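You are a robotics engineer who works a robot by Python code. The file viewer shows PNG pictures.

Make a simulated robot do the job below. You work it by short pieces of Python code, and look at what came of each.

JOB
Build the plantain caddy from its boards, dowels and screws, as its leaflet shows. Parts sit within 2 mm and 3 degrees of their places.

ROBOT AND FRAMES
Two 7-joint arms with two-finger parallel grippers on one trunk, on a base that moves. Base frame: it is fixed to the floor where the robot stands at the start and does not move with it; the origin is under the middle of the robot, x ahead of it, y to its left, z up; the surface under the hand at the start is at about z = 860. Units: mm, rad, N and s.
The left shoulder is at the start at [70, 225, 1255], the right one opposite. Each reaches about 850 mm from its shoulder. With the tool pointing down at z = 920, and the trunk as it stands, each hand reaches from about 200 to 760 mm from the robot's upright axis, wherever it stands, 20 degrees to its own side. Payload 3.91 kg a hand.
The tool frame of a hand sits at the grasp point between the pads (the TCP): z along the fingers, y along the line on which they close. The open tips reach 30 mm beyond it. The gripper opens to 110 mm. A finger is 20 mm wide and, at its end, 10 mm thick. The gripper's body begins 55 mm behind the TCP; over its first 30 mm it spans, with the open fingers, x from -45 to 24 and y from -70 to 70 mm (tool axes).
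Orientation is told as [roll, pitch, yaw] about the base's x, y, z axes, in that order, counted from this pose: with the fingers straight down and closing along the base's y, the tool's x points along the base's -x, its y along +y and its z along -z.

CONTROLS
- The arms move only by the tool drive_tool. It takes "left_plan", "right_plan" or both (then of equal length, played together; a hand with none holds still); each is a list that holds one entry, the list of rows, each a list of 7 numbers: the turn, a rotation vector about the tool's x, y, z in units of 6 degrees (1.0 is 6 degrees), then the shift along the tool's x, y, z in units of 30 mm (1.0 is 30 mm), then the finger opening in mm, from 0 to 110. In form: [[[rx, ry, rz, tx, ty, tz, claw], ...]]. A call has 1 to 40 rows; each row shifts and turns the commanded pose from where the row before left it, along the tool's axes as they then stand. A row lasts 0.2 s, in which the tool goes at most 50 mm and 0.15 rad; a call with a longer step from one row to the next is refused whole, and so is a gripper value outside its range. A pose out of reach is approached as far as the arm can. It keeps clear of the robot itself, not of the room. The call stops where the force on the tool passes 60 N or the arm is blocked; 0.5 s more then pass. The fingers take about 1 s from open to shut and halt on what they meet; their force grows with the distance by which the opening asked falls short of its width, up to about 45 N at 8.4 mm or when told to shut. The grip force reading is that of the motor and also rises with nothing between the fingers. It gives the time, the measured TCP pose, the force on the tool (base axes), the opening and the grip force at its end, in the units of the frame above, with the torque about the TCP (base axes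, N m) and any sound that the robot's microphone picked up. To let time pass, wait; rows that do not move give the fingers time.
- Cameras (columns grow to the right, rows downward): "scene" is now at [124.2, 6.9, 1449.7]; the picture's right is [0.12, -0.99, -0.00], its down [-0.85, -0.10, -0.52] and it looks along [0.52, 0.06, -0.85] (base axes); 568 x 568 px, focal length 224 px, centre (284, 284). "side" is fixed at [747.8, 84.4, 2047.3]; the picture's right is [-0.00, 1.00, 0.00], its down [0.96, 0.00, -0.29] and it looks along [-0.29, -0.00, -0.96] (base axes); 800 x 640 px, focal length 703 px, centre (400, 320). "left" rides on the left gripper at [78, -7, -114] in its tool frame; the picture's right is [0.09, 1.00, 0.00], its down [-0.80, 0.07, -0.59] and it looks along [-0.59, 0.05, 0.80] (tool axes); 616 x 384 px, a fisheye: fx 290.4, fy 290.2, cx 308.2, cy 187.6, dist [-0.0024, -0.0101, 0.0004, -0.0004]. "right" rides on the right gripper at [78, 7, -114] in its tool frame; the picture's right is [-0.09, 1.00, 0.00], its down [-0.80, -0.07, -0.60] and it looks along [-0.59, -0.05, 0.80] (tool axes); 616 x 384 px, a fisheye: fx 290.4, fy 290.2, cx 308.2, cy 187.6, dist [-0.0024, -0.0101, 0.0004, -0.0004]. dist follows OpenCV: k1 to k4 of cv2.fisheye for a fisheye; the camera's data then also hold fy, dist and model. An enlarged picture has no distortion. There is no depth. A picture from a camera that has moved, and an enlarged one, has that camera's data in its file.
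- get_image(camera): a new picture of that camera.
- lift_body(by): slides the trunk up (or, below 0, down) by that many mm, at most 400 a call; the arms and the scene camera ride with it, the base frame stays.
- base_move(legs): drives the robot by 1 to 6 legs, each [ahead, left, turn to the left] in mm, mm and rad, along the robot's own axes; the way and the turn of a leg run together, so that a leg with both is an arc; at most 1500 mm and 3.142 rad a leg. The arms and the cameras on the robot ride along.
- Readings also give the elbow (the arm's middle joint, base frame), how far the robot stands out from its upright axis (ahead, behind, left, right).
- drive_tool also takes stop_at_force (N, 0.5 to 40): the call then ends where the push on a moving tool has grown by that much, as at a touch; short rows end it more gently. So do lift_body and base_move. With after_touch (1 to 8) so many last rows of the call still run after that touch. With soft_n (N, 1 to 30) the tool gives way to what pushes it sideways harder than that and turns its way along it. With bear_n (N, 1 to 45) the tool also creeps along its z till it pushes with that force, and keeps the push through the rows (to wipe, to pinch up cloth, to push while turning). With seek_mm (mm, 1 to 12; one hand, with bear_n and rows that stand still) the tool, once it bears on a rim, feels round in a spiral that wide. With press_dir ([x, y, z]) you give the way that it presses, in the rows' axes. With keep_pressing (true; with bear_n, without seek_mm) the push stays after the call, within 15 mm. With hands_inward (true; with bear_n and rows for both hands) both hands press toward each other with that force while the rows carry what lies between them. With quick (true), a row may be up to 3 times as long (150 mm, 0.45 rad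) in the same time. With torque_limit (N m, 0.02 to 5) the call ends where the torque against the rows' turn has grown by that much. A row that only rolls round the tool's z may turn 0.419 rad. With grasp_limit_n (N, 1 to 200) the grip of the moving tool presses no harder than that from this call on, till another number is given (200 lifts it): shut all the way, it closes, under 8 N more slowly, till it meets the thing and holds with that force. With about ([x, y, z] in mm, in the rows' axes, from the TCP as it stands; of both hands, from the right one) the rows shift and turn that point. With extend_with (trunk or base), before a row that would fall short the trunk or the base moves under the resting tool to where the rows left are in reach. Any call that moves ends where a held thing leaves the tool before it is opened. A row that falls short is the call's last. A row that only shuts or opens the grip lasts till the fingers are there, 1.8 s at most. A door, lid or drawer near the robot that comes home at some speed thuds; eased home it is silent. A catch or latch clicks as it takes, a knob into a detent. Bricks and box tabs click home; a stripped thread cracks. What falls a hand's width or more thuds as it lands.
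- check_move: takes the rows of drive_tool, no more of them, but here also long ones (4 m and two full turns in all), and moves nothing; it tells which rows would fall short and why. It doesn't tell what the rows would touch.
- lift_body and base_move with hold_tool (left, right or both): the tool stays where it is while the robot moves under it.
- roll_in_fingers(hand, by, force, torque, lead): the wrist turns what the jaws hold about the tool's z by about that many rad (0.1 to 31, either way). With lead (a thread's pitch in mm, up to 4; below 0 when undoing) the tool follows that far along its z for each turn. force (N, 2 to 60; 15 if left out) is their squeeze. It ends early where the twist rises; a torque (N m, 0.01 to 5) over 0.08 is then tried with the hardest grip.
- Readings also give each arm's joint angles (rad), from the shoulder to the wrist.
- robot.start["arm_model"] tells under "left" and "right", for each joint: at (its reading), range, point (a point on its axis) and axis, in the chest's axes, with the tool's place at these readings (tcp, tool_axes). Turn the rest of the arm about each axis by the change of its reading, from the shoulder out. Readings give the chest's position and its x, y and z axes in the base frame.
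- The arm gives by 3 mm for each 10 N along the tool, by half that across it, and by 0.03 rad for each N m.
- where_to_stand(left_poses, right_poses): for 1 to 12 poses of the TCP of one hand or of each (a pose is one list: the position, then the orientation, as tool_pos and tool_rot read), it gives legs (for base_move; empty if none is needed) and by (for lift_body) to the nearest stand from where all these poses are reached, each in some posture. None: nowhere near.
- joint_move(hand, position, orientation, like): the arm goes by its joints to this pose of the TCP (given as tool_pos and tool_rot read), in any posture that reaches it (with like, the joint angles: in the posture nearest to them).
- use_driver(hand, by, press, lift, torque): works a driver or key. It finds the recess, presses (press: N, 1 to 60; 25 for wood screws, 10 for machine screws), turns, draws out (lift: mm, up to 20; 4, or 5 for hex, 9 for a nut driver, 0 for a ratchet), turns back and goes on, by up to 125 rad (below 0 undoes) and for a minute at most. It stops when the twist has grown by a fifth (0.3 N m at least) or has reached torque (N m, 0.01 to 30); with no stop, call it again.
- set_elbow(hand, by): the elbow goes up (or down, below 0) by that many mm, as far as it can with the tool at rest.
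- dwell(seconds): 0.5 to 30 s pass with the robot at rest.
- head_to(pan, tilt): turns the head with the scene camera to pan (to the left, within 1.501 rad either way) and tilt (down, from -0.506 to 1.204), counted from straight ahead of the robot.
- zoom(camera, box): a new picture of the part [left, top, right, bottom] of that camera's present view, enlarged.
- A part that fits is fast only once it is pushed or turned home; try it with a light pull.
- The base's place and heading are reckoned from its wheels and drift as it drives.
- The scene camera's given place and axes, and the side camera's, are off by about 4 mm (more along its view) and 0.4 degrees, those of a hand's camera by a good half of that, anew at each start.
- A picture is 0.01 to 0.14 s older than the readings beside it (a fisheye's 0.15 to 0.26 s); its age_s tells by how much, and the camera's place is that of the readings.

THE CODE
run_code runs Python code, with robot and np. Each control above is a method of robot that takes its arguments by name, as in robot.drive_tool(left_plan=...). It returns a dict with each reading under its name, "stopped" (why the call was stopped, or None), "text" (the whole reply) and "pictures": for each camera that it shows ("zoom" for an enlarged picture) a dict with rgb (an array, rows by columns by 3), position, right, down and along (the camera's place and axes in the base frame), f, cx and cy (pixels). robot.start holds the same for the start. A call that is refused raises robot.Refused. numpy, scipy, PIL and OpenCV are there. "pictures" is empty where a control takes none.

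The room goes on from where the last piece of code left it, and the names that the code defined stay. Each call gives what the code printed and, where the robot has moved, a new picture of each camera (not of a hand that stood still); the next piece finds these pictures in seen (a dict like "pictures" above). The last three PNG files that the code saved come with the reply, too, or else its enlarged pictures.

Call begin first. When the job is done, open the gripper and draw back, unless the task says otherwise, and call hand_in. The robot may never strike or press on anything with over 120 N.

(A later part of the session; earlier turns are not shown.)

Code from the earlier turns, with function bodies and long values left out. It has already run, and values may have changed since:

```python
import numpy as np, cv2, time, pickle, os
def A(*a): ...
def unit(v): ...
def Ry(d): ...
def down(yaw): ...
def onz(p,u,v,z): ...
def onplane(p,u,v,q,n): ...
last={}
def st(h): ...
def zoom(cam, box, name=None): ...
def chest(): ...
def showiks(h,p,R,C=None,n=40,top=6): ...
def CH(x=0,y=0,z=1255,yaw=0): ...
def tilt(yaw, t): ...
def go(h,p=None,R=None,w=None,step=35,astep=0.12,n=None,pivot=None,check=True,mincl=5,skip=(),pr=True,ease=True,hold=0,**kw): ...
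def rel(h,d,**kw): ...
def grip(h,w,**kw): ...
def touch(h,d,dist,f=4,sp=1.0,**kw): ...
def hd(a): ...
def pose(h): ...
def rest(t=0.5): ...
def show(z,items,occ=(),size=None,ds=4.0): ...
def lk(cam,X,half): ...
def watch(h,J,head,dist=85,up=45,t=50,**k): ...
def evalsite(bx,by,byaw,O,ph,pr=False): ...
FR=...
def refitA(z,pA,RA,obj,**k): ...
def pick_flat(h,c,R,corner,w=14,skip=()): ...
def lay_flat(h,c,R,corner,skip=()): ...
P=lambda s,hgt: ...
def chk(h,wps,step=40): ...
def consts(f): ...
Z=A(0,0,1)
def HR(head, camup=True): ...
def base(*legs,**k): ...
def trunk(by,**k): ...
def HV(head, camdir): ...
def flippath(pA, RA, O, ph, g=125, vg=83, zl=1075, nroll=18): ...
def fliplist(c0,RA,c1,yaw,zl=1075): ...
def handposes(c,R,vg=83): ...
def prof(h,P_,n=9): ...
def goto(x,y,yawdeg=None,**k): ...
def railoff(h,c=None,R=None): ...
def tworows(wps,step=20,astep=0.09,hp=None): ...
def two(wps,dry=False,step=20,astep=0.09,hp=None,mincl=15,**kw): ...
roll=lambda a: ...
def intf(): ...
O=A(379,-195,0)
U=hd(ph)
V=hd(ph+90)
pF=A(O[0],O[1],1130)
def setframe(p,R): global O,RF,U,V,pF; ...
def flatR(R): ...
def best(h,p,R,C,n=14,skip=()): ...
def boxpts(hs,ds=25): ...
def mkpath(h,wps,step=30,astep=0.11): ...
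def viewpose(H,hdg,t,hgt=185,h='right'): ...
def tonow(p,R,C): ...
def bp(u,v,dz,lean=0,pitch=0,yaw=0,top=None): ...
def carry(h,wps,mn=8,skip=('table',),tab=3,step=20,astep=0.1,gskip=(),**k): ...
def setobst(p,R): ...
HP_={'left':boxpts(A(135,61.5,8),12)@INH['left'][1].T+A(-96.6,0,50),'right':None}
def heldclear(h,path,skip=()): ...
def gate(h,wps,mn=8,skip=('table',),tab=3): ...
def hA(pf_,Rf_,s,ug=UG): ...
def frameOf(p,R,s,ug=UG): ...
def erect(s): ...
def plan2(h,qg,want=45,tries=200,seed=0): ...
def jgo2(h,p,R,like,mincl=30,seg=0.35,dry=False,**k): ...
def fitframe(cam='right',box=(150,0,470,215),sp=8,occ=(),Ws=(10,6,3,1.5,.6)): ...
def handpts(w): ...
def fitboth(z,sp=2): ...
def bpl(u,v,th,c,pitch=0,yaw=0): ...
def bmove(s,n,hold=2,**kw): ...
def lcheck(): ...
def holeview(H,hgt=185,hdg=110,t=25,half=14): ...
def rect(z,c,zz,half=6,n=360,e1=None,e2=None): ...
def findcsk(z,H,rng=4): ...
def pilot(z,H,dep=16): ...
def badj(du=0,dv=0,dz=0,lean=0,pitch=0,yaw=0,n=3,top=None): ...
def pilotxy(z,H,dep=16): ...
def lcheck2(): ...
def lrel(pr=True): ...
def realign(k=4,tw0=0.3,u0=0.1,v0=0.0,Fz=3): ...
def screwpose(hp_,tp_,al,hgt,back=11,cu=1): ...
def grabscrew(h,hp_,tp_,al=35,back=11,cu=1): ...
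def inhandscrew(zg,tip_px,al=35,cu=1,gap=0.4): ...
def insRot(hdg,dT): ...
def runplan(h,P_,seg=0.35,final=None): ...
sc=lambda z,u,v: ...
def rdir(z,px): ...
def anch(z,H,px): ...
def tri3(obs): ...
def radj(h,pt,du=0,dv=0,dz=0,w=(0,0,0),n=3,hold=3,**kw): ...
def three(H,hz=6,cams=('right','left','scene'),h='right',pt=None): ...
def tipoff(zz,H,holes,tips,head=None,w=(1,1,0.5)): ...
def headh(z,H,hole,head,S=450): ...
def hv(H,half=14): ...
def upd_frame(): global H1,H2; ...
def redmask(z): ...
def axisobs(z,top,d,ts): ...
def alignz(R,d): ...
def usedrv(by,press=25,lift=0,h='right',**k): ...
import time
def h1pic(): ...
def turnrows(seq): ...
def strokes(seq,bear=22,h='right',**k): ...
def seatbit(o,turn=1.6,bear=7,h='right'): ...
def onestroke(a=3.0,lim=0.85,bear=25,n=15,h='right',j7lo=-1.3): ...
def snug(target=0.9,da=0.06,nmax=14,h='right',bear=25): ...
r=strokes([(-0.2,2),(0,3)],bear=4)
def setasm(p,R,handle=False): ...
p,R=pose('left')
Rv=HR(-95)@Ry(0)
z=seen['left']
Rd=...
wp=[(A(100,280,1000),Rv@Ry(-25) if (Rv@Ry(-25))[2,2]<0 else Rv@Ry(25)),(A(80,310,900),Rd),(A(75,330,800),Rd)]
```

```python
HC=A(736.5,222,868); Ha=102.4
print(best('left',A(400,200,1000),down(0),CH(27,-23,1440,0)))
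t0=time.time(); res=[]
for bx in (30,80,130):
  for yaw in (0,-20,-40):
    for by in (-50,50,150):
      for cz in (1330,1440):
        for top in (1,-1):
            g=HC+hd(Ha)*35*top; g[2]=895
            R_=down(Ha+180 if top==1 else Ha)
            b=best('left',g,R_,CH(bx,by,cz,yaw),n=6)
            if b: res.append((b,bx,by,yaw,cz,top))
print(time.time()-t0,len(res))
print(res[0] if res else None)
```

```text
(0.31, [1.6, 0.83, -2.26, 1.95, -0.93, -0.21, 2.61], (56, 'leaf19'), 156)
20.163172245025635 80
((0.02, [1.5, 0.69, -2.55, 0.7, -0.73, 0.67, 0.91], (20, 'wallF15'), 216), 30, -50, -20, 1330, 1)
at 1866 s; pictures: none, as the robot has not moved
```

```python
t0=time.time(); res=[]
for bx in (60,100,130):
  for yaw in (0,-20,-40):
    for by in (-100,0,100,200):
      for cz in (1330,1440):
        for top in (1,-1):
            g=HC+hd(Ha)*35*top; g[2]=895
            R_=down(Ha+180 if top==1 else Ha)
            b=best('left',g,R_,CH(bx,by,cz,yaw),n=8,skip=('wallF','table'))
            if b: res.append((b,bx,by,yaw,cz,top))
res.sort(key=lambda x:-min(x[0][2][0],60)-100*min(x[0][0],0.3))
for x in res[:22]: print(x)
print([x for x in res if x[1]==60][:4])
```

```text
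((0.5, [0.95, 1.49, -1.62, 0.99, -0.97, 0.3, 0.51], (52, 'leafb16'), 309), 60, -100, -40, 1330, 1)
((0.38, [0.73, 1.43, -1.22, 1.17, -1.09, 0.09, 0.65], (52, 'leafb16'), 306), 60, 0, -40, 1330, 1)
((0.45, [1.07, 1.15, -2.11, 0.9, -0.61, 0.37, 0.92], (52, 'leafb16'), 279), 60, 0, -40, 1440, 1)
((0.31, [0.95, 1.3, -1.36, 1.23, -1.16, -0.03, 0.83], (52, 'leafb16'), 295), 60, 100, -40, 1330, 1)
((0.48, [1.15, 1.04, -2.09, 0.97, -0.7, 0.26, 1.03], (52, 'leafb16'), 261), 60, 100, -40, 1440, 1)
((0.36, [1.32, 1.09, -1.8, 1.22, -1.11, 0.04, 1.07], (52, 'leafb16'), 268), 60, 200, -40, 1330, 1)
((0.62, [1.11, 0.86, -1.91, 0.89, -0.85, 0.16, 1.06], (52, 'leafb16'), 232), 60, 200, -40, 1440, 1)
((0.45, [1.0, 0.79, -1.72, 0.49, -0.93, 0.27, 0.39], (52, 'leafb16'), 217), 100, -100, -20, 1440, 1)
((0.52, [1.05, 0.76, -1.73, 0.73, -0.95, 0.11, 0.61], (52, 'leafb16'), 213), 100, 0, -20, 1440, 1)
((0.48, [1.08, 0.59, -1.73, 0.73, -0.99, 0.03, 0.75], (52, 'leafb16'), 184), 100, 100, -20, 1440, 1)
((0.37, [0.95, 0.32, -1.13, 0.45, -1.1, -0.42, 0.46], (52, 'leafb16'), 128), 100, 200, -20, 1440, 1)
((0.59, [0.89, 1.63, -1.62, 1.24, -0.88, 0.26, 0.61], (52, 'leafb16'), 312), 100, -100, -40, 1330, 1)
((0.48, [0.46, 1.56, -1.06, 1.4, -0.98, 0.08, 0.78], (52, 'leafb16'), 311), 100, 0, -40, 1330, 1)
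((0.49, [1.07, 1.28, -2.07, 1.13, -0.6, 0.23, 0.92], (52, 'leafb16'), 293), 100, 0, -40, 1440, 1)
((0.44, [1.19, 1.14, -2.13, 1.2, -0.67, 0.14, 1.09], (52, 'leafb16'), 276), 100, 100, -40, 1440, 1)
((0.53, [1.19, 0.95, -2.03, 1.14, -0.77, 0.09, 1.2], (52, 'leafb16'), 248), 100, 200, -40, 1440, 1)
((0.42, [1.46, 0.4, -2.1, 0.88, -1.05, 0.27, 0.8], (52, 'leafb16'), 171), 130, 0, 0, 1330, 1)
((0.36, [1.49, 0.19, -2.21, 0.88, -1.0, 0.34, 1.03], (52, 'leafb16'), 142), 130, 100, 0, 1330, 1)
((0.55, [0.95, 0.96, -1.64, 0.79, -0.91, 0.13, 0.45], (52, 'leafb16'), 246), 130, -100, -20, 1440, 1)
((0.53, [1.01, 0.88, -1.68, 0.95, -0.93, 0.01, 0.66], (52, 'leafb16'), 233), 130, 0, -20, 1440, 1)
((0.34, [0.8, 0.68, -1.12, 0.89, -1.12, -0.38, 0.55], (52, 'leafb16'), 193), 130, 100, -20, 1440, 1)
((0.32, [1.38, 0.63, -1.87, 1.21, -1.14, 0.0, 1.17], (52, 'leafb16'), 202), 130, 200, -20, 1330, 1)
[((0.5, [0.95, 1.49, -1.62, 0.99, -0.97, 0.3, 0.51], (52, 'leafb16'), 309), 60, -100, -40, 1330, 1), ((0.38, [0.73, 1.43, -1.22, 1.17, -1.09, 0.09, 0.65], (52, 'leafb16'), 306), 60, 0, -40, 1330, 1), ((0.45, [1.07, 1.15, -2.11, 0.9, -0.61, 0.37, 0.92], (52, 'leafb16'), 279), 60, 0, -40, 1440, 1), ((0.31, [0.95, 1.3, -1.36, 1.23, -1.16, -0.03, 0.83], (52, 'leafb16'), 295), 60, 100, -40, 1330, 1)]
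at 1866 s; pictures: none, as the robot has not moved
```

```python
pv=A(60,330,800); Rq=down(-90)
showiks('left',pv,Rq,top=5)
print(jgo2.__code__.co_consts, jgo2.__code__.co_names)
```

```text
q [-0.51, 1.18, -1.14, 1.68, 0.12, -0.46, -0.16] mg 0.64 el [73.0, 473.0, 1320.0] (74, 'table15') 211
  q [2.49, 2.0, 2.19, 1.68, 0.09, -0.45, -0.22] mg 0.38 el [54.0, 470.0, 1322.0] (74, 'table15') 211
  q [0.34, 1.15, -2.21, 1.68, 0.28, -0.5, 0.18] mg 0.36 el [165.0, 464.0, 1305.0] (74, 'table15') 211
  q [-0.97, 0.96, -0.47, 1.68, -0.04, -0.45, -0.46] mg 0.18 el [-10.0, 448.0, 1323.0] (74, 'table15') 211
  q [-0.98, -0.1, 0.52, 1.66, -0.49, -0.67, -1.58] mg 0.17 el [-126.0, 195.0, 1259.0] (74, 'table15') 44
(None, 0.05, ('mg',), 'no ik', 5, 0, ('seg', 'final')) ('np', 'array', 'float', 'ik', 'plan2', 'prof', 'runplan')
at 1866 s; pictures: none, as the robot has not moved
```

```python
go('left',A(110,260,1030),Rv,w=20,check=False,pr=False)
jgo2('left',A(60,330,900),Rq,[-0.4,1.3,-1.2,1.9,0.1,-0.6,-0.16],mincl=50,want=70)
go('left',pv,Rq,w=20)
rest(0.6)
```

```text
direct (98.52891555416451, 'table16')
left p [ 59.5 330.1 899.4] z [-0.001, -0.003, -1.0] y [1.0, 0.004, -0.001] F [0.2, 0.6, -0.4] M [-0.01, 0.02, 0.0] w 20.5 g 0.1 | q [-0.46, 1.48, -1.34, 2.03, 0.27, -0.52, -0.09] el [115.0, 491.0, 1402.0] 
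left p [ 60.6 330.4 800.1] z [-0.001, 0.005, -1.0] y [1.0, -0.006, -0.001] F [-0.5, 0.5, 0.3] M [0.0, 0.01, 0.01] w 20.5 g 0.1 | q [-0.39, 1.18, -1.3, 1.65, 0.15, -0.45, -0.12] el [84.0, 467.0, 1320.0]
at 1876 s; pictures: scene, left, side
```

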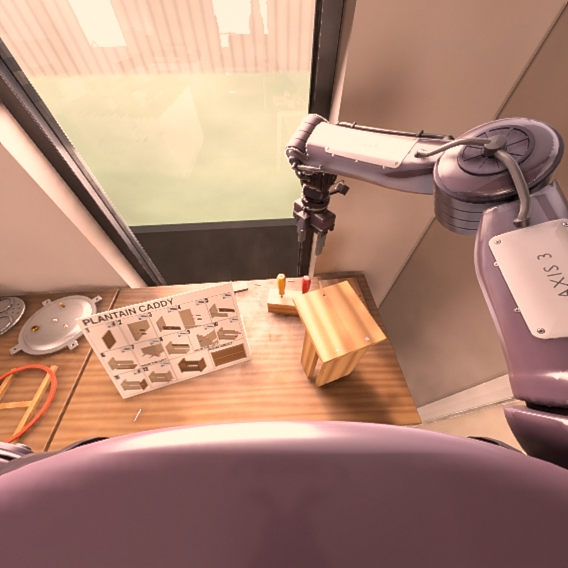

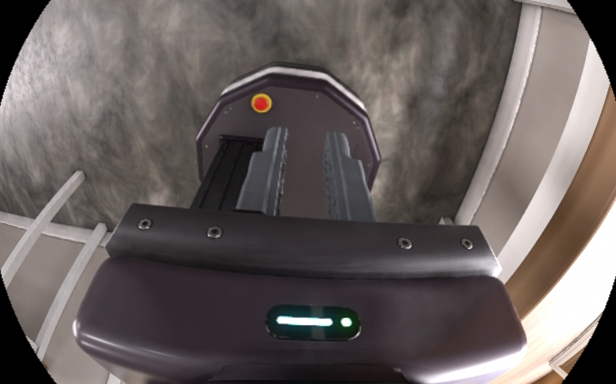

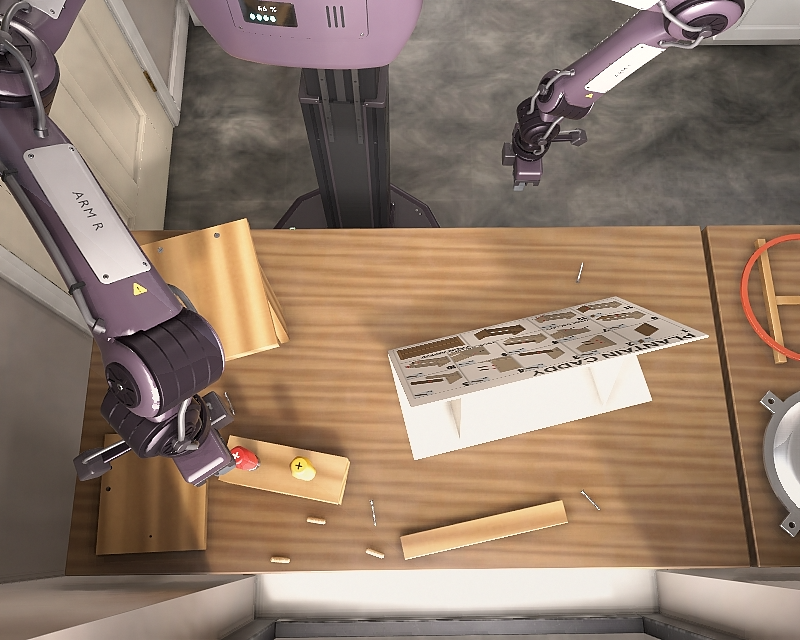

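```python
go('left',A(60,330,960),Rq,w=20,check=False,pr=False)
go('left',A(200,380,1230),Rq,w=20)
zs_=zoom('side',(260,470,620,590))
for nm,pp,yaws in [('S5',A(712,45,891),(0,180)),('S6',A(690,390,891),(55,235)),('S2',A(295,410,891),(0,180)),('hand',A(729,256,895),(282,)),('D7',A(783,-100,891),(95,275)),('D8',A(772,48,891),(70,250))]:
    for y in yaws:
        for cz in (1340,1440):
            print(nm,y,cz,best('left',pp,down(y),CH(107,0,cz,-20),n=8,skip=('table',)))
```

```text
Traceback (most recent call last):
  File "code259", line 2, in <module>
    go('left',A(200,380,1230),Rq,w=20)
    ~~^^^^^^^^^^^^^^^^^^^^^^^^^^^^^^^^
RuntimeError: left hand would fall short: row 5, 6, 7, 8, 9, 10, 11 (row 5: joint 4 at its end (1 is at the shoulder); short by 30.0 mm and 0.0 rad; the last pose is in reach with the trunk moved by -150.0 mm; with extend_with the robot looks for a place from which the rows are in reach){'ok': False, 'cl': (186, 'table15'), 'sc': 175, 'mg': 0.02}
at 1878 s; pictures: scene, left, side
```

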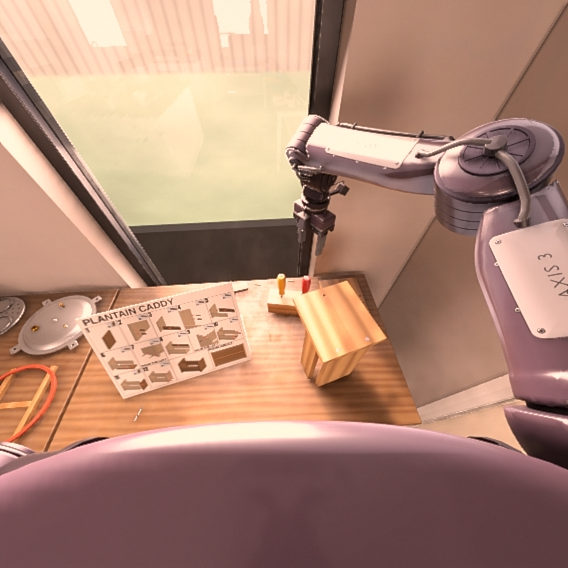

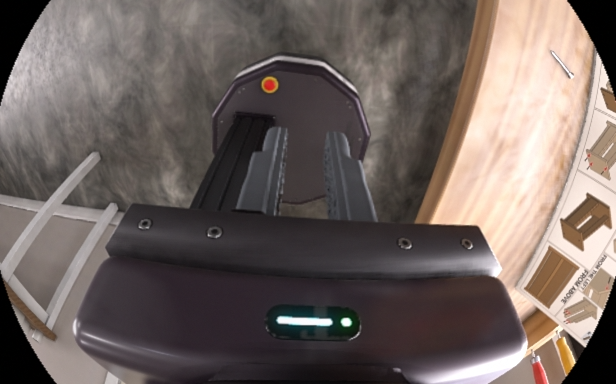

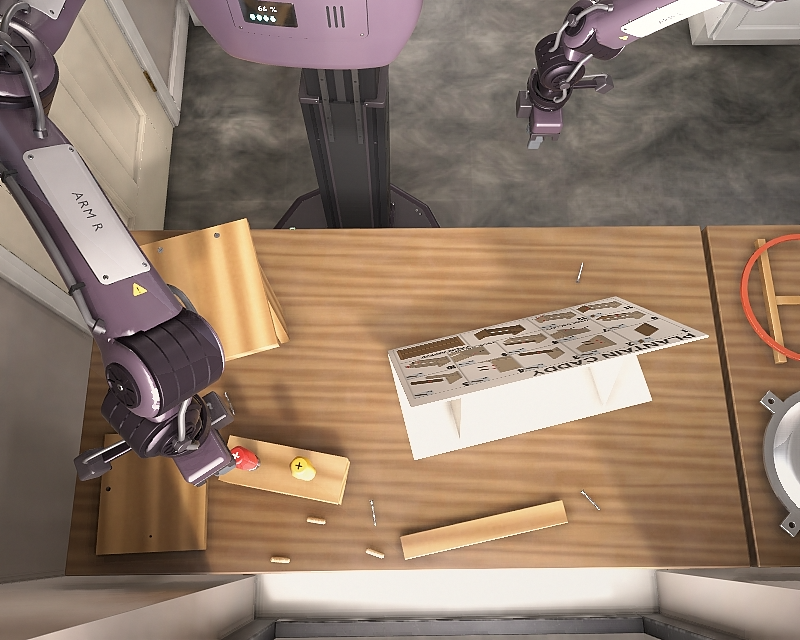

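```python
zs_=zoom('side',(260,470,620,590))
for nm,pp,yaws in [('S5',A(712,45,891),(0,180)),('S6',A(690,390,891),(55,235)),('S2',A(295,410,891),(0,180)),('hand',A(729,256,895),(282,)),('D7',A(783,-100,891),(95,275)),('D8',A(772,48,891),(70,250))]:
    for y in yaws:
        for cz in (1340,1440):
            print(nm,y,cz,best('left',pp,down(y),CH(107,0,cz,-20),n=8,skip=('table',)))
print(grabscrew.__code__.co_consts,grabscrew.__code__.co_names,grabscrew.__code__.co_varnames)
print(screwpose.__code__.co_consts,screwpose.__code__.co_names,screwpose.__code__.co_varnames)
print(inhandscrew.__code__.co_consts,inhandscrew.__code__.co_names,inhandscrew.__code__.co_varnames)
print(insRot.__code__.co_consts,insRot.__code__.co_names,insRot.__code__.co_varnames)
z1=lk('left',A(295,410,862),40)
```

```text
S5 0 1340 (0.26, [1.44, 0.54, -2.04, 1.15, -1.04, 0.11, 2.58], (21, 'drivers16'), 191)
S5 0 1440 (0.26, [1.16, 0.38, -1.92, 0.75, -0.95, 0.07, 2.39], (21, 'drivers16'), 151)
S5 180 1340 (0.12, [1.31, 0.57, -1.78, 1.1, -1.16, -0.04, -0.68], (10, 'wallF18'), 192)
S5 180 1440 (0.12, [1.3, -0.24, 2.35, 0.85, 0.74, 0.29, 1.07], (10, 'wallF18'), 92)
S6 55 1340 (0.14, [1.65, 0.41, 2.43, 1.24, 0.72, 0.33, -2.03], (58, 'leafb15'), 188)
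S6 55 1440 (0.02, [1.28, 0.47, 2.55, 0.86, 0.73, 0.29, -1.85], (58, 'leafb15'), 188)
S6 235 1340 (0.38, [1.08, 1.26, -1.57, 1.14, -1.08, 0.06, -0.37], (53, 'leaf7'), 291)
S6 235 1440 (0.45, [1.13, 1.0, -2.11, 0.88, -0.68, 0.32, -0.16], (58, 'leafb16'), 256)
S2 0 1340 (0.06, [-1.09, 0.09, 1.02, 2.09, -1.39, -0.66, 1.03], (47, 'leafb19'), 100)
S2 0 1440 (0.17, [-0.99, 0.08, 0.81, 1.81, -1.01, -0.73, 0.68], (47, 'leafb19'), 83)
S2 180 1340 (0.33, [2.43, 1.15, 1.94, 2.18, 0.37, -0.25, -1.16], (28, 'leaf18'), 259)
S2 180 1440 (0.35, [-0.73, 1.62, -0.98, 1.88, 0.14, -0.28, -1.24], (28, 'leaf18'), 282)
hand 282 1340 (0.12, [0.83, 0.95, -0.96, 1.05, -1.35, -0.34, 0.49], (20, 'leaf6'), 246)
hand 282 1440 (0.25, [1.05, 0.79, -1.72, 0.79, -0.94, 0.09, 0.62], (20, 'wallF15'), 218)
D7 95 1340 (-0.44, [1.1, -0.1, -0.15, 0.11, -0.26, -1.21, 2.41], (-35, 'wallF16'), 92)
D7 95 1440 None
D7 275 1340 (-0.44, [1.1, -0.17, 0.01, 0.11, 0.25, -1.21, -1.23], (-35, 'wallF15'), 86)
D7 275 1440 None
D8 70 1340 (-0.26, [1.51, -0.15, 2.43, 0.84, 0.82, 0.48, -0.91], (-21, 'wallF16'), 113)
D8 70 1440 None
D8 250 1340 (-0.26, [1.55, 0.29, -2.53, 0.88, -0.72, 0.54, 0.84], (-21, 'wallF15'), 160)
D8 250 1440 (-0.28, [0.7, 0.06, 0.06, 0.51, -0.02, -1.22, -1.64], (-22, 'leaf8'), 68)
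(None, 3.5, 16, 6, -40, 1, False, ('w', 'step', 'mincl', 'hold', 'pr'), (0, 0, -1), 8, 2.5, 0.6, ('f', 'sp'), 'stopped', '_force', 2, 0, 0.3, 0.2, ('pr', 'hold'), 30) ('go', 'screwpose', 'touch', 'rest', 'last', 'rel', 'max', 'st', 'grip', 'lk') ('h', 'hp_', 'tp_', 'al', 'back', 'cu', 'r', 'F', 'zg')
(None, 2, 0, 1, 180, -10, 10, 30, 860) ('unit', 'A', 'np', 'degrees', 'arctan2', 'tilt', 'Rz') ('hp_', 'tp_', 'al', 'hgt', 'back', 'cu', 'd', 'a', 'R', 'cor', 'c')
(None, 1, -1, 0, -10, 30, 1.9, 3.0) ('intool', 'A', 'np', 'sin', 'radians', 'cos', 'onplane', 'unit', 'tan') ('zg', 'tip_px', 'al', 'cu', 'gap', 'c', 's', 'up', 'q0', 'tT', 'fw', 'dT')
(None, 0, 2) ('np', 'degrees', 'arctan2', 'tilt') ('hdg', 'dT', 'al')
at 1878 s; pictures: 2226_zoom.png, 2227_zoom.png
```

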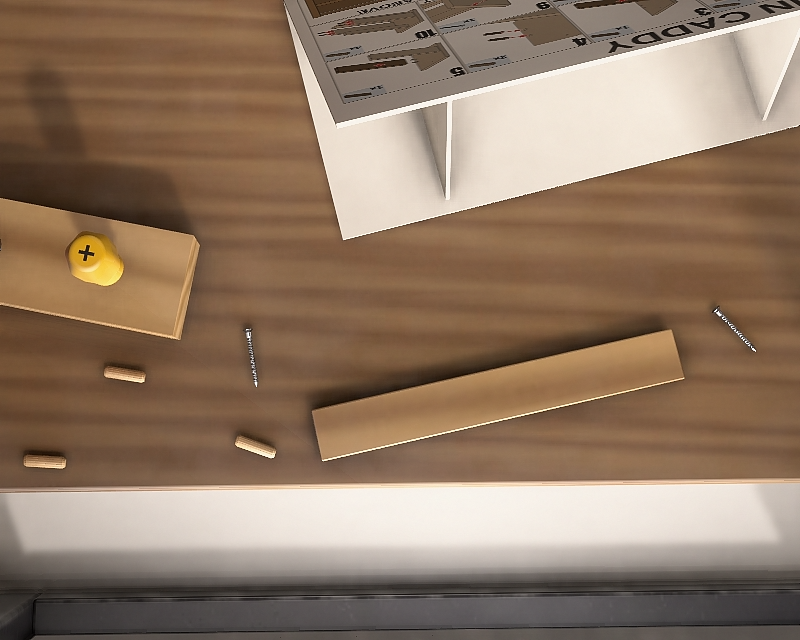

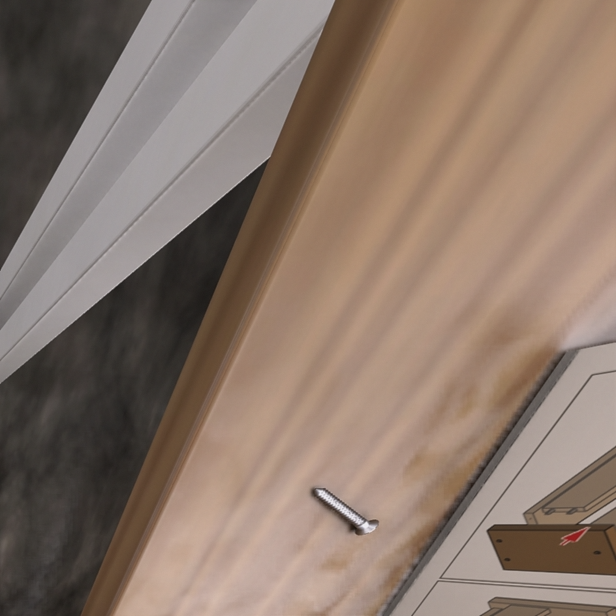

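```python
hp2=onz(z1,368,527,864); tp2=onz(z1,312,488,861.5); print(hp2,tp2,np.linalg.norm(hp2-tp2))
for C_,nm in ((None,'W'),(CH(107,0,1440,-20),'G')):
  for sp in (A(300,0,864),A(330,30,864),A(280,-40,864)):
    for hh in (20,45,70):
        pp,RR=screwpose(sp,sp+hd(hh)*41,35,0)
        Cc=C_ if C_ is not None else chest()
        b=best('right',pp,RR,Cc,n=8,skip=('table',))
        bl=[best('left',sp+hd(hh)*20+Z*27,down(hh+k),Cc,n=6,skip=('table',)) for k in (0,180)]
        print(nm,sp[:2],hh,b,[ (x[0],x[2][0],x[1][6]) if x else None for x in bl])
```

```text
[310.47 411.36 864.  ] [269.71 424.4  861.5 ] 42.8672745777677
W [300.   0.] 20 (0.22, [0.92, 0.19, -2.35, 1.7, 0.09, -1.16, -1.22], (20, 'A8'), 51) [None, (0.24, 53, 0.33)]
W [300.   0.] 45 (0.61, [0.43, 0.55, -1.75, 1.74, 0.22, -0.74, -2.37], (49, 'rail-115'), 98) [None, (0.29, 67, 0.73)]
W [300.   0.] 70 (0.27, [-0.44, 0.1, -0.43, 1.7, -0.51, -0.77, 2.73], (34, 'botb12'), 60) [(0.05, 75, 2.95), (0.34, 82, 1.12)]
W [330.  30.] 20 (0.03, [-0.15, 0.19, -1.17, 1.56, 0.65, -0.73, -2.97], (74, 'rail-115'), 11) [None, (0.2, 56, 0.25)]
W [330.  30.] 45 (0.05, [-0.09, 0.34, -1.07, 1.65, 0.1, -0.71, -2.95], (56, 'rail-115'), 73) [None, (0.29, 68, -2.71)]
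W [330.  30.] 70 (0.1, [-0.25, 0.15, -0.6, 1.61, -0.48, -0.75, 2.9], (26, 'botb11'), 72) [(0.02, 78, 2.98), (0.49, 78, -1.86)]
W [280. -40.] 20 (0.22, [0.78, 0.37, -2.35, 1.77, 0.57, -1.1, -1.75], (63, 'botb15'), 66) [None, (0.28, 31, 0.42)]
W [280. -40.] 45 (0.35, [0.11, 0.68, -1.45, 1.82, 0.23, -0.65, -2.65], (37, 'botb15'), 82) [None, (0.46, 37, -1.97)]
W [280. -40.] 70 (0.26, [0.29, 0.73, -1.46, 1.8, -0.21, -0.48, -2.67], (21, 'botb15'), 121) [(0.18, 54, 2.82), (0.4, 47, 1.2)]
G [300.   0.] 20 (0.17, [0.59, 0.29, -2.27, 1.73, 0.67, -1.02, -2.17], (75, 'botb15'), 7) [(0.61, 53, 2.33), (0.33, 53, -2.25)]
G [300.   0.] 45 (0.09, [0.94, 0.21, -2.47, 1.8, 0.28, -0.81, -1.9], (38, 'A8'), 50) [(0.54, 67, 2.47), (0.39, 59, 0.96)]
G [300.   0.] 70 (0.23, [-0.41, 0.28, -0.68, 1.76, -0.56, -0.76, 2.78], (34, 'botb12'), 60) [(0.55, 75, 2.31), (0.51, 69, 1.3)]
G [330.  30.] 20 (0.26, [0.75, 0.12, -2.31, 1.66, 0.31, -1.1, -1.72], (33, 'A8'), 33) [(0.58, 73, 2.4), (0.55, 56, -1.96)]
G [330.  30.] 45 (0.14, [0.08, 0.43, -1.45, 1.71, 0.1, -0.72, -2.87], (56, 'rail-115'), 47) [(0.48, 85, 2.52), (0.54, 68, -1.0)]
G [330.  30.] 70 (0.06, [0.15, 0.42, -1.3, 1.67, -0.44, -0.62, -2.93], (5, 'botb11'), 88) [(0.52, 78, 2.31), (0.4, 78, 1.22)]
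G [280. -40.] 20 (0.03, [0.79, 0.26, -2.54, 1.81, 0.72, -1.06, -1.95], (63, 'botb15'), 10) [(0.39, 31, 2.43), (0.39, 31, -1.81)]
G [280. -40.] 45 (0.06, [0.91, 0.37, -2.5, 1.86, 0.41, -0.75, -2.09], (37, 'botb15'), 46) [(0.46, 37, 2.42), (0.29, 23, 1.06)]
G [280. -40.] 70 (0.26, [-0.53, 0.29, -0.51, 1.82, -0.67, -0.74, 2.72], (21, 'botb15'), 65) [(0.44, 54, 2.35), (0.39, 32, 1.37)]
at 1878 s; pictures: none, as the robot has not moved
```

```python
cA=O+U*55+Z*1150
for C_,nm in ((None,'W'),(CH(107,0,1440,-20),'G')):
    for hh in (17,47,77,107):
        hp_=cA-hd(hh)*25; 
        pp,RR=screwpose(hp_,hp_+hd(hh)*41,35,286)
        Cc=C_ if C_ is not None else chest()
        b=best('right',pp,RR,Cc,n=8,skip=('table','A','rail1','rail-1','botb'))
        bl=[best('left',hp_+hd(hh)*20+Z*27,down(hh+k),Cc,n=6,skip=('table','A','rail1','rail-1','botb')) for k in (0,180)]
        print(nm,hh,pp.round(0),b,[ (x[0],x[1]) if x else None for x in bl])
showiks('left',A(290,418,891),down(-18),top=3); showiks('left',A(290,418,891),down(162),top=3)
```

```text
W 17 [ 391. -192. 1176.] None [(0.15, [1.87, -0.25, -1.89, 1.44, -1.21, 0.34, -2.65]), (0.04, [2.17, -0.36, -2.17, 1.54, -0.75, 0.58, 0.76])]
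W 47 [ 397. -202. 1176.] (0.1, [0.07, 0.97, -0.11, 2.41, -1.37, -0.39, -1.72], (94, 'wallR5'), 87) [(0.09, [1.74, -0.24, -1.77, 1.38, -1.37, 0.21, -2.21]), (0.06, [2.11, -0.34, -2.11, 1.51, -0.86, 0.55, 1.22])]
W 77 [ 407. -208. 1176.] (0.28, [1.92, 1.31, -2.16, 2.23, -0.78, 0.22, -2.05], (51, 'wallR5'), 119) [(0.04, [1.69, -0.24, -1.72, 1.35, -1.43, 0.16, -1.72]), (0.08, [2.05, -0.32, -2.06, 1.47, -0.96, 0.51, 1.67])]
W 107 [ 419. -207. 1176.] (0.37, [1.62, 1.1, -1.78, 1.96, -1.09, 0.49, -2.58], (73, 'wallR5'), 162) [(0.15, [1.83, -0.26, -1.85, 1.39, -1.27, 0.3, -1.13]), (0.11, [1.97, -0.29, -1.99, 1.44, -1.08, 0.44, 2.12])]
G 17 [ 391. -192. 1176.] None [(0.07, [1.74, 0.01, -1.72, 1.78, -1.4, 0.14, -2.3]), (0.28, [2.18, -0.13, -2.08, 1.87, -0.84, 0.42, 1.07])]
G 47 [ 397. -202. 1176.] (0.02, [0.34, 0.88, -0.41, 2.43, -1.44, -0.34, -1.75], (116, 'wallR5'), 56) [(0.15, [1.8, -0.01, -1.78, 1.78, -1.32, 0.19, -1.75]), (0.28, [2.14, -0.12, -2.06, 1.85, -0.88, 0.41, 1.57])]
G 77 [ 407. -208. 1176.] (0.15, [0.83, 1.02, -0.89, 2.21, -1.32, 0.09, -2.22], (79, 'wallR5'), 89) [(0.14, [1.8, -0.01, -1.77, 1.77, -1.33, 0.19, -1.24]), (0.31, [2.09, -0.09, -2.02, 1.83, -0.96, 0.38, 2.05])]
G 107 [ 419. -207. 1176.] (0.36, [1.63, 0.87, -1.78, 1.98, -1.11, 0.52, -2.61], (83, 'wallR5'), 132) [(0.22, [2.27, -0.18, -2.17, 1.86, -0.69, 0.48, -0.45]), (0.34, [2.01, -0.06, -1.96, 1.81, -1.06, 0.34, 2.52])]
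  q [0.39, 1.46, -1.44, 1.71, -0.54, -0.22, 1.43] mg 0.80 el [156.0, 494.0, 1398.0] (54, 'leafb15') 285
  q [-0.57, 1.31, -0.3, 1.69, -0.71, -0.32, 1.25] mg 0.58 el [104.0, 489.0, 1364.0] (54, 'leafb15') 288
  q [-0.64, 0.76, 0.28, 1.64, -1.06, -0.65, 0.83] mg 0.40 el [16.0, 417.0, 1263.0] (54, 'leafb15') 222
  q [0.14, 1.45, -1.17, 1.71, -0.56, -0.24, -1.73] mg 0.80 el [149.0, 494.0, 1394.0] (39, 'leaf18') 286
  q [-0.62, 1.26, -0.2, 1.69, -0.75, -0.34, -1.93] mg 0.53 el [93.0, 486.0, 1355.0] (39, 'leaf18') 288
  q [-0.68, 0.92, 0.15, 1.65, -0.97, -0.54, -2.19] mg 0.48 el [34.0, 446.0, 1294.0] (39, 'leaf18') 252
at 1878 s; pictures: none, as the robot has not moved
```

```python
def scr_head(hp,tp):
    d=unit(A(*(tp-hp)[:2],0)); return np.degrees(np.arctan2(d[1],d[0])),d
a2,d2=scr_head(hp2,tp2); print(a2)
c2=hp2+d2*20; c2[2]=935
go('left',A(c2[0]-60,c2[1],975),down(a2+180),w=20,pr=False)
go('left',c2,down(a2+180),w=20,hold=2)
rest(0.6)
z1=lk('left',A(c2[0],c2[1],862),35)
```

```text
162.25830444356927
left p [289.7 416.5 936.9] z [0.003, -0.007, -1.0] y [0.3, 0.954, -0.006] F [-0.6, 0.4, 0.2] M [-0.03, 0.0, 0.02] w 20.5 g 0.0 | q [-0.1, 1.6, -0.91, 1.86, -0.58, -0.21, 1.48] el [143.0, 497.0, 1438.0]
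at 1883 s; pictures: scene, left, side, 2233_zoom.png
```

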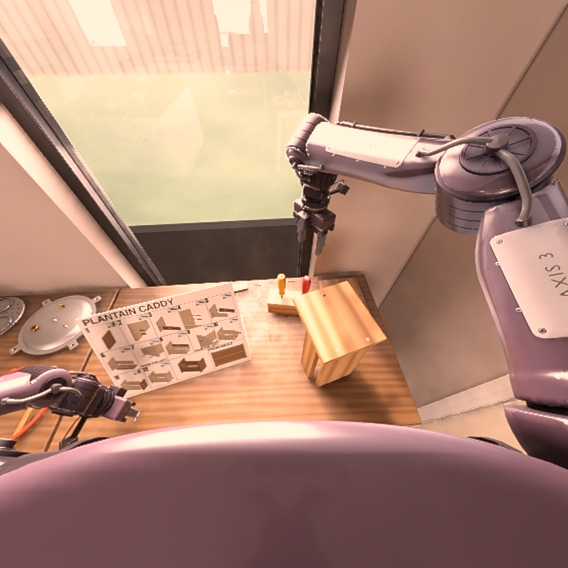

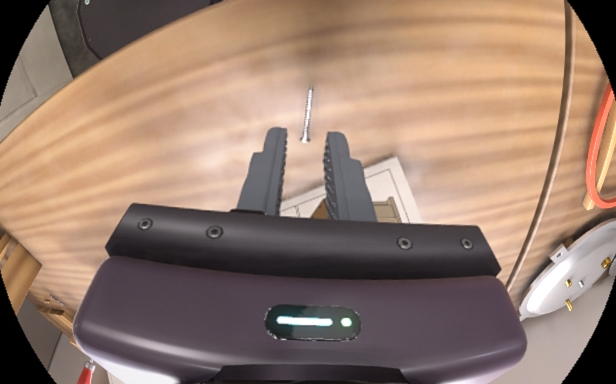

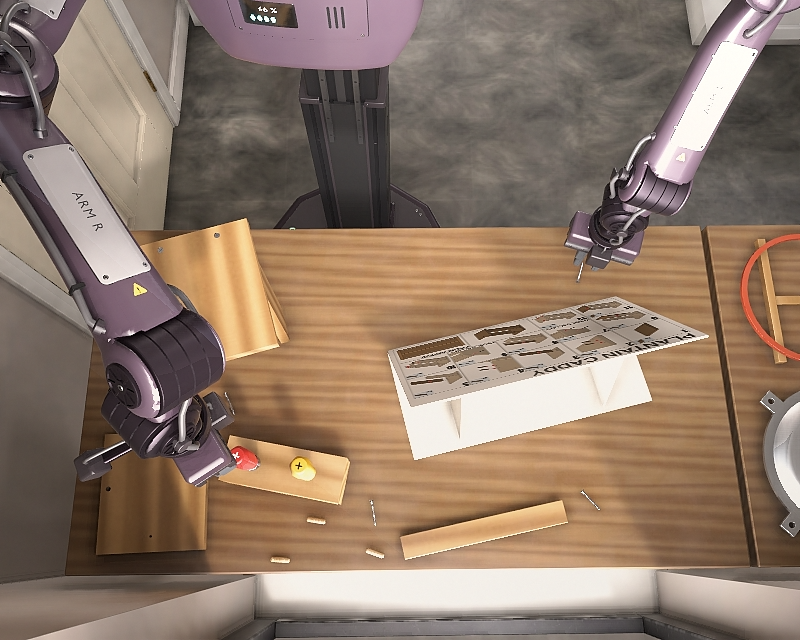

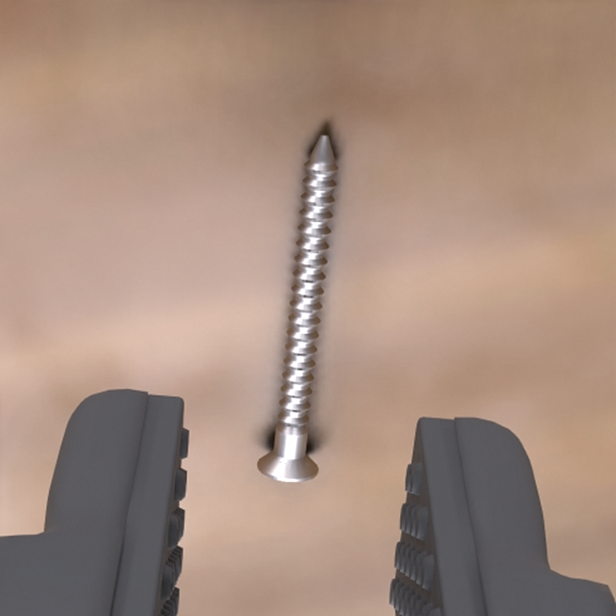

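```python
def vpick(h,hp,tp,yaw,back=17,zt=860,w=16):
    a,d=scr_head(hp,tp); c=hp+d*back; c[2]=zt+30+5
    go(h,c,down(yaw),w=w,step=14,check=False,hold=2,pr=False)
    r=touch(h,(0,0,-1),9,f=2.5,sp=0.6)
    rest(0.6); F=last[h+'_force'][2]
    rel(h,A(0,0,0.3+max(0,F)*0.3),pr=False,hold=2,check=False)
    st(h); grip(h,0); st(h)
    zc=pose(h)[0][2]
    rel(h,A(0,0,25),n=4,hold=1,check=False)
    return zc
hp2=onz(z1,288,470,863.7); tp2=onz(z1,325,135,861.3); print(hp2,tp2,np.linalg.norm(hp2-tp2))
a2,d2=scr_head(hp2,tp2)
zc=vpick('left',hp2,tp2,a2+180)
rest(0.5)
p,R=pose('left'); zg=lk('left',p+R@A(0,0,27),30)
```

```text
[310.8 411.8 863.7] [271.62 425.03 861.3 ] 41.422828625683124
  >> stopped in row 9 (left hand): the force on the tool changed by as much as was asked; the commanded pose now lies on the row's line, as far along as the tool got
left p [293.2 417.8 890.8] z [-0.003, 0.01, -1.0] y [0.328, 0.945, 0.008] F [0.2, -0.2, 0.1] M [0.01, -0.03, 0.03] w 15.7 g 0.0 | q [-0.08, 1.44, -0.9, 1.71, -0.6, -0.26, 1.36] el [140.0, 490.0, 1391.0] 
left p [293.2 417.6 891.3] z [-0.004, 0.007, -1.0] y [0.328, 0.945, 0.005] F [-0.1, 0.1, -0.3] M [0.0, 0.01, 0.0] w 2.4 g 45.5 | q [-0.08, 1.44, -0.9, 1.71, -0.6, -0.26, 1.36] el [140.0, 491.0, 1393.0] 
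left p [294.3 416.5 917.8] z [-0.004, 0.007, -1.0] y [0.328, 0.945, 0.005] F [-0.7, -0.5, -0.9] M [0.05, -0.03, -0.04] w 2.3 g 44.9 | q [-0.09, 1.52, -0.9, 1.79, -0.61, -0.24, 1.42] el [142.0, 496.0, 1414.0]
at 1892 s; pictures: scene, left, side, 2242_zoom.png
```

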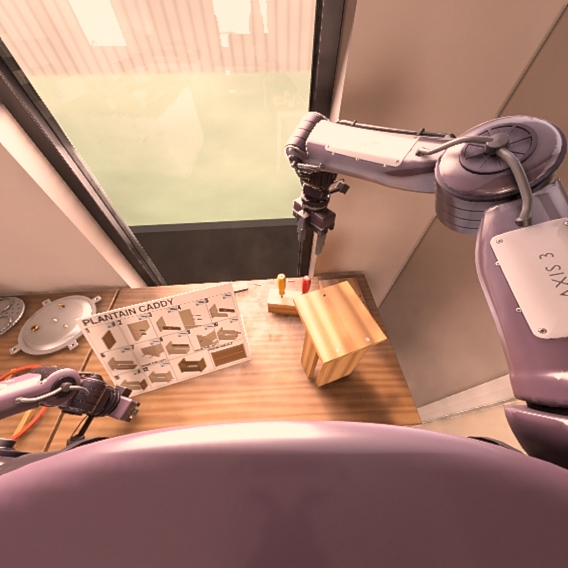

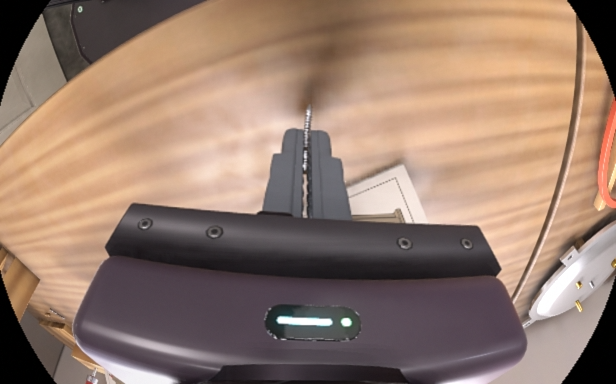

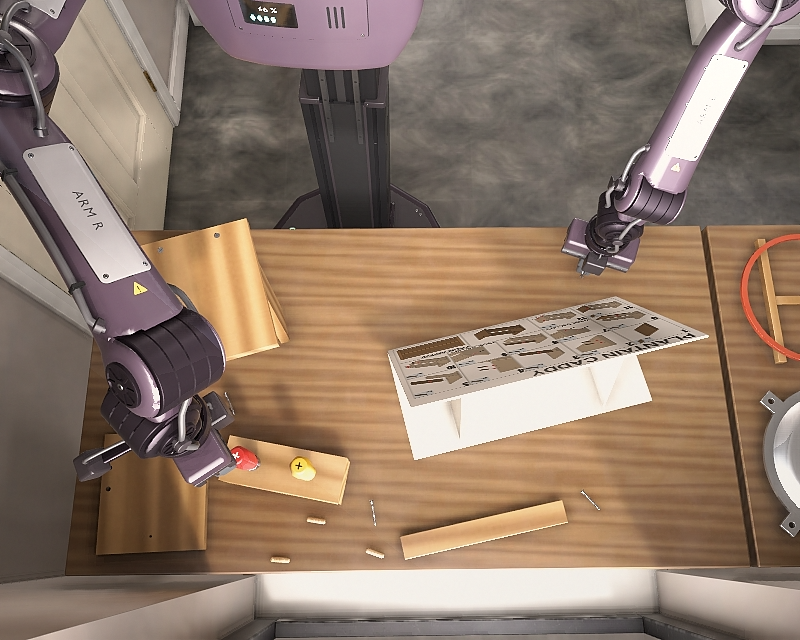

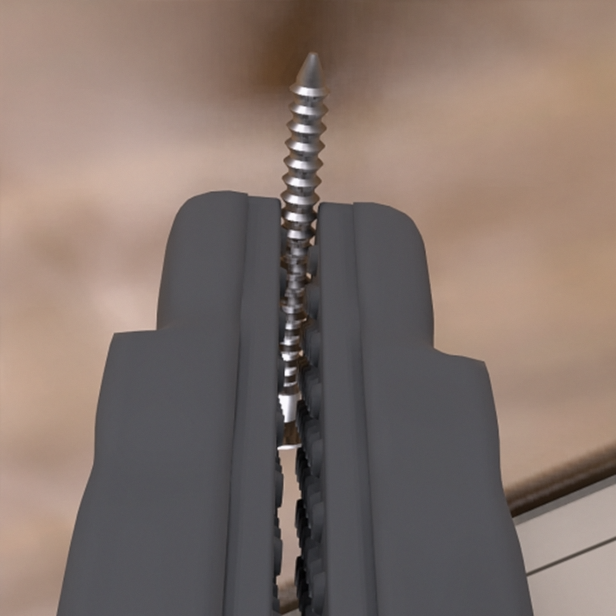

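```python
HP_['left']=handpts(3)
wps=[(A(285,380,990),down(-18)),(A(320,180,1060),down(-30)),(A(400,40,1240),down(-56))]
chk('left',wps)
carry('left',wps,step=30)
goto(100,0,-20)
rest(0.8); st('left'); st('right')
```

```text
16 every row is in reach {'ok': True, 'cl': (82, 'leaf15'), 'sc': 57, 'mg': 0.02}
gate ([(52, 'leaf'), (53, 'chest'), (55, 'leafb')], 894)
left p [ 400.8   39.9 1240.1] z [0.001, 0.003, -1.0] y [0.832, 0.555, 0.002] F [0.0, 0.3, -0.6] M [0.0, 0.0, 0.02] w 2.5 g 45.1 | q [2.13, 0.53, -1.9, 2.19, -1.26, 0.36, 2.29] el [352.0, 320.0, 1579.0] 
base [105.2, 4.1, -0.333] chest [115.2, 0.2, 1439.9] None
left p [ 475.9  -38.8 1241.1] z [-0.0, 0.004, -1.0] y [0.95, 0.312, 0.001] F [-0.2, 0.0, 0.1] M [0.0, -0.02, -0.03] w 2.5 g 46.1 | q [2.13, 0.53, -1.9, 2.2, -1.26, 0.36, 2.29] el [507.0, 238.0, 1576.0] 
right p [ 664.4 -269.7 1232.6] z [0.0, 0.0, -1.0] y [-0.948, -0.319, 0.0] F [-0.7, 1.4, 0.1] M [0.03, 0.0, -0.01] w 61.6 g 0.0 | q [1.91, 0.03, -2.13, 0.91, -1.34, 0.59, 0.19] el [370.0, -324.0, 1529.0]
at 1902 s; pictures: scene, right, left, side
```

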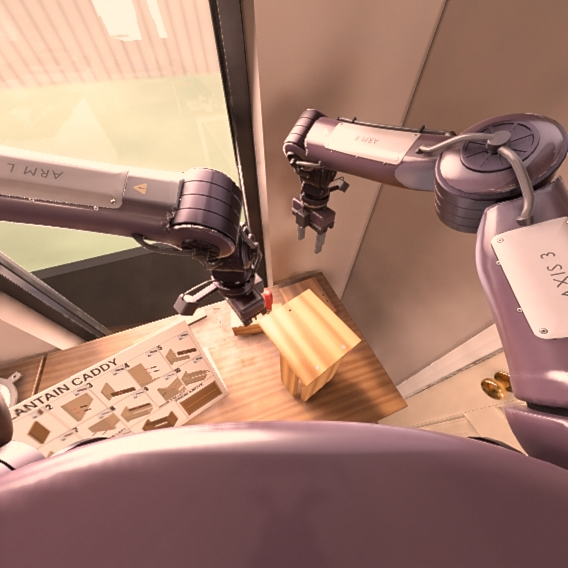

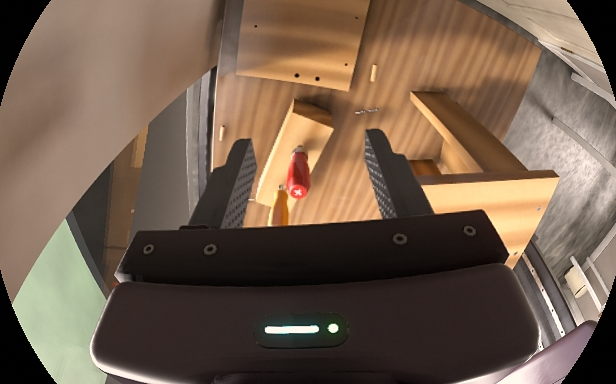

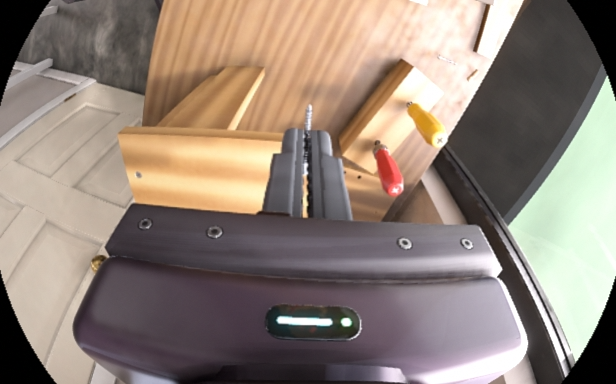

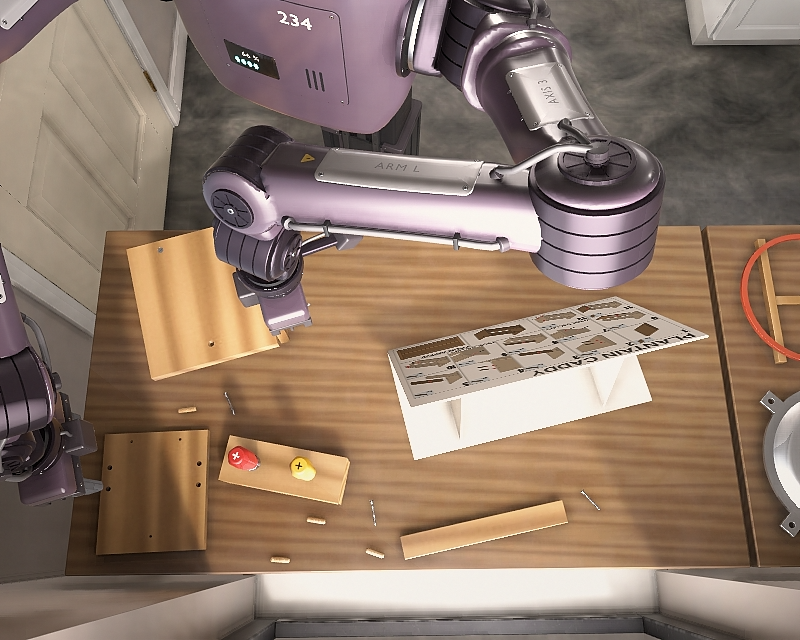

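```python
c=O+U*55-V*8
carry('left',[(A(c[0],c[1],1262),down(-73))],step=25)
rest(0.7)
x=fitframe('left',box=(128,0,488,215),sp=10,Ws=(14,10,6,3,1.5,0.6))
show(x[0],[(FR,x[1],x[2])]) if False else None
```

```text
gate ([(69, 'A'), (77, 'oarm'), (83, 'chest')], 1212)
left p [ 414.8 -193.7 1259.7] z [-0.001, 0.001, -1.0] y [0.956, 0.294, -0.001] F [-1.2, 0.4, 0.6] M [-0.01, 0.01, -0.02] w 2.5 g 44.9 | q [2.14, -0.0, -1.8, 1.81, -1.21, 0.49, 2.48] el [477.0, 83.0, 1599.0] 
fit n [206] in 0.79 d [ 1.64  2.6  -0.22] rot [ 0.03 -0.04  0.62] sd [0.03 0.03 0.08] [0.05 0.07 0.02]
[ 361.68 -198.96 1128.95] 17.28556686398942
at 1906 s; pictures: scene, left, side, 2257_zoom.png
```

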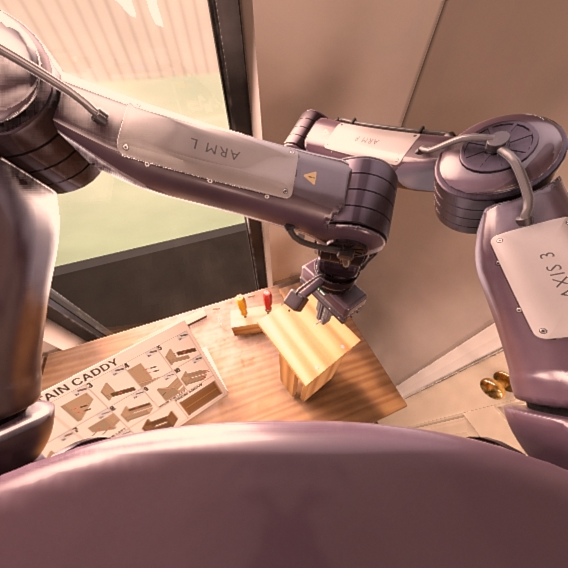

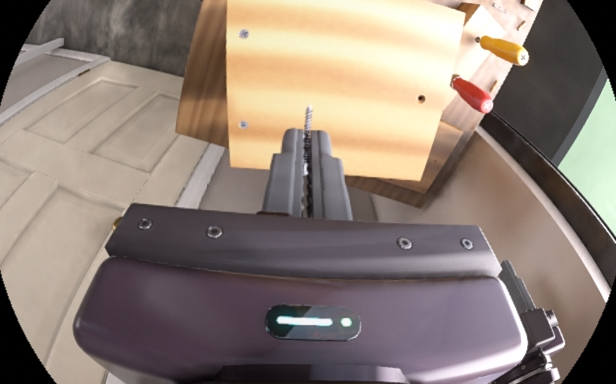

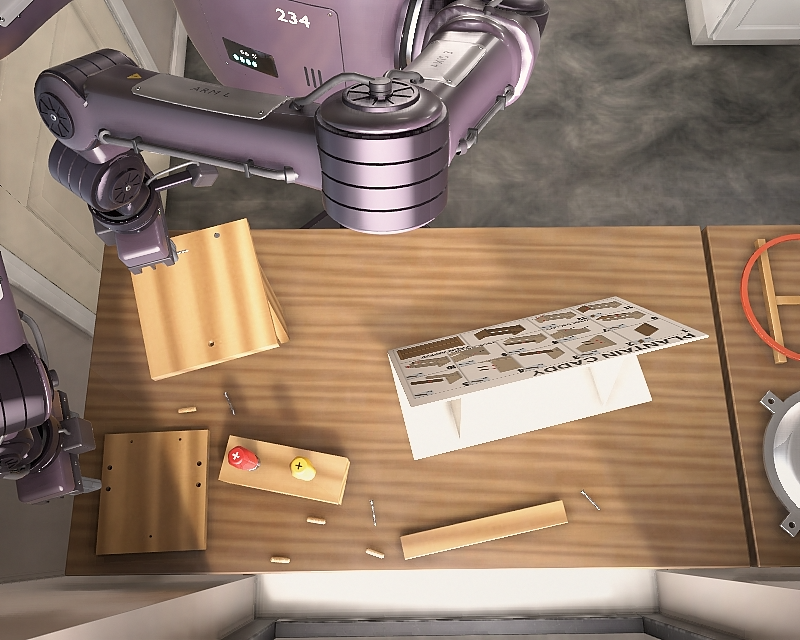

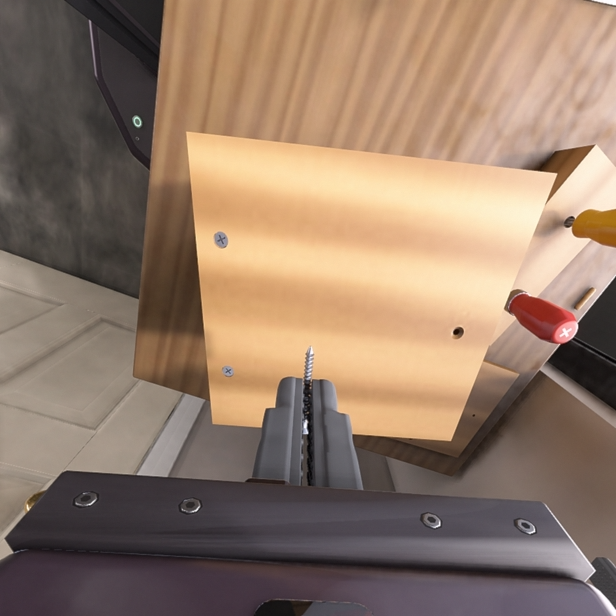

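```python
setframe(x[1],x[2]); setasm(pF,RF)
def vlay(h,c,yaw,zt,up=40):
    go(h,A(c[0],c[1],zt+30+6),down(yaw),step=14,check=False,hold=2,pr=False)
    r=touch(h,(0,0,-1),10,f=2.0,sp=0.6)
    rest(0.6); F=last[h+'_force'][2]
    rel(h,A(0,0,0.1+max(0,F)*0.3),pr=False,hold=2,check=False)
    st(h); grip(h,6.5); rest(0.5); grip(h,16); rest(0.5)
    rel(h,A(0,0,up),n=6,hold=1,check=False)
c=O+U*55-V*8
vlay('left',c,-73,1146,up=45)
rest(0.6)
z1=lk('left',A(c[0],c[1],1148),40)
```

```text
>> stopped in row 11 (left hand): the force on the tool changed by as much as was asked; the commanded pose now lies on the row's line, as far along as the tool got
left p [ 416.4 -190.7 1177.8] z [0.0, 0.002, -1.0] y [0.956, 0.294, 0.001] F [0.9, -1.3, 2.0] M [0.04, -0.07, -0.01] w 2.5 g 45.2 | q [1.99, -0.04, -1.93, 1.82, -1.11, 0.31, 2.49] el [492.0, 68.0, 1557.0] 
left p [ 416.3 -189.7 1222.3] z [-0.001, 0.005, -1.0] y [0.958, 0.287, 0.0] F [-0.2, 0.3, 0.2] M [0.02, 0.0, -0.01] w 16.0 g 0.2 | q [2.06, -0.01, -1.84, 1.83, -1.18, 0.4, 2.48] el [488.0, 82.0, 1576.0]
at 1917 s; pictures: scene, left, side, 2269_zoom.png
```

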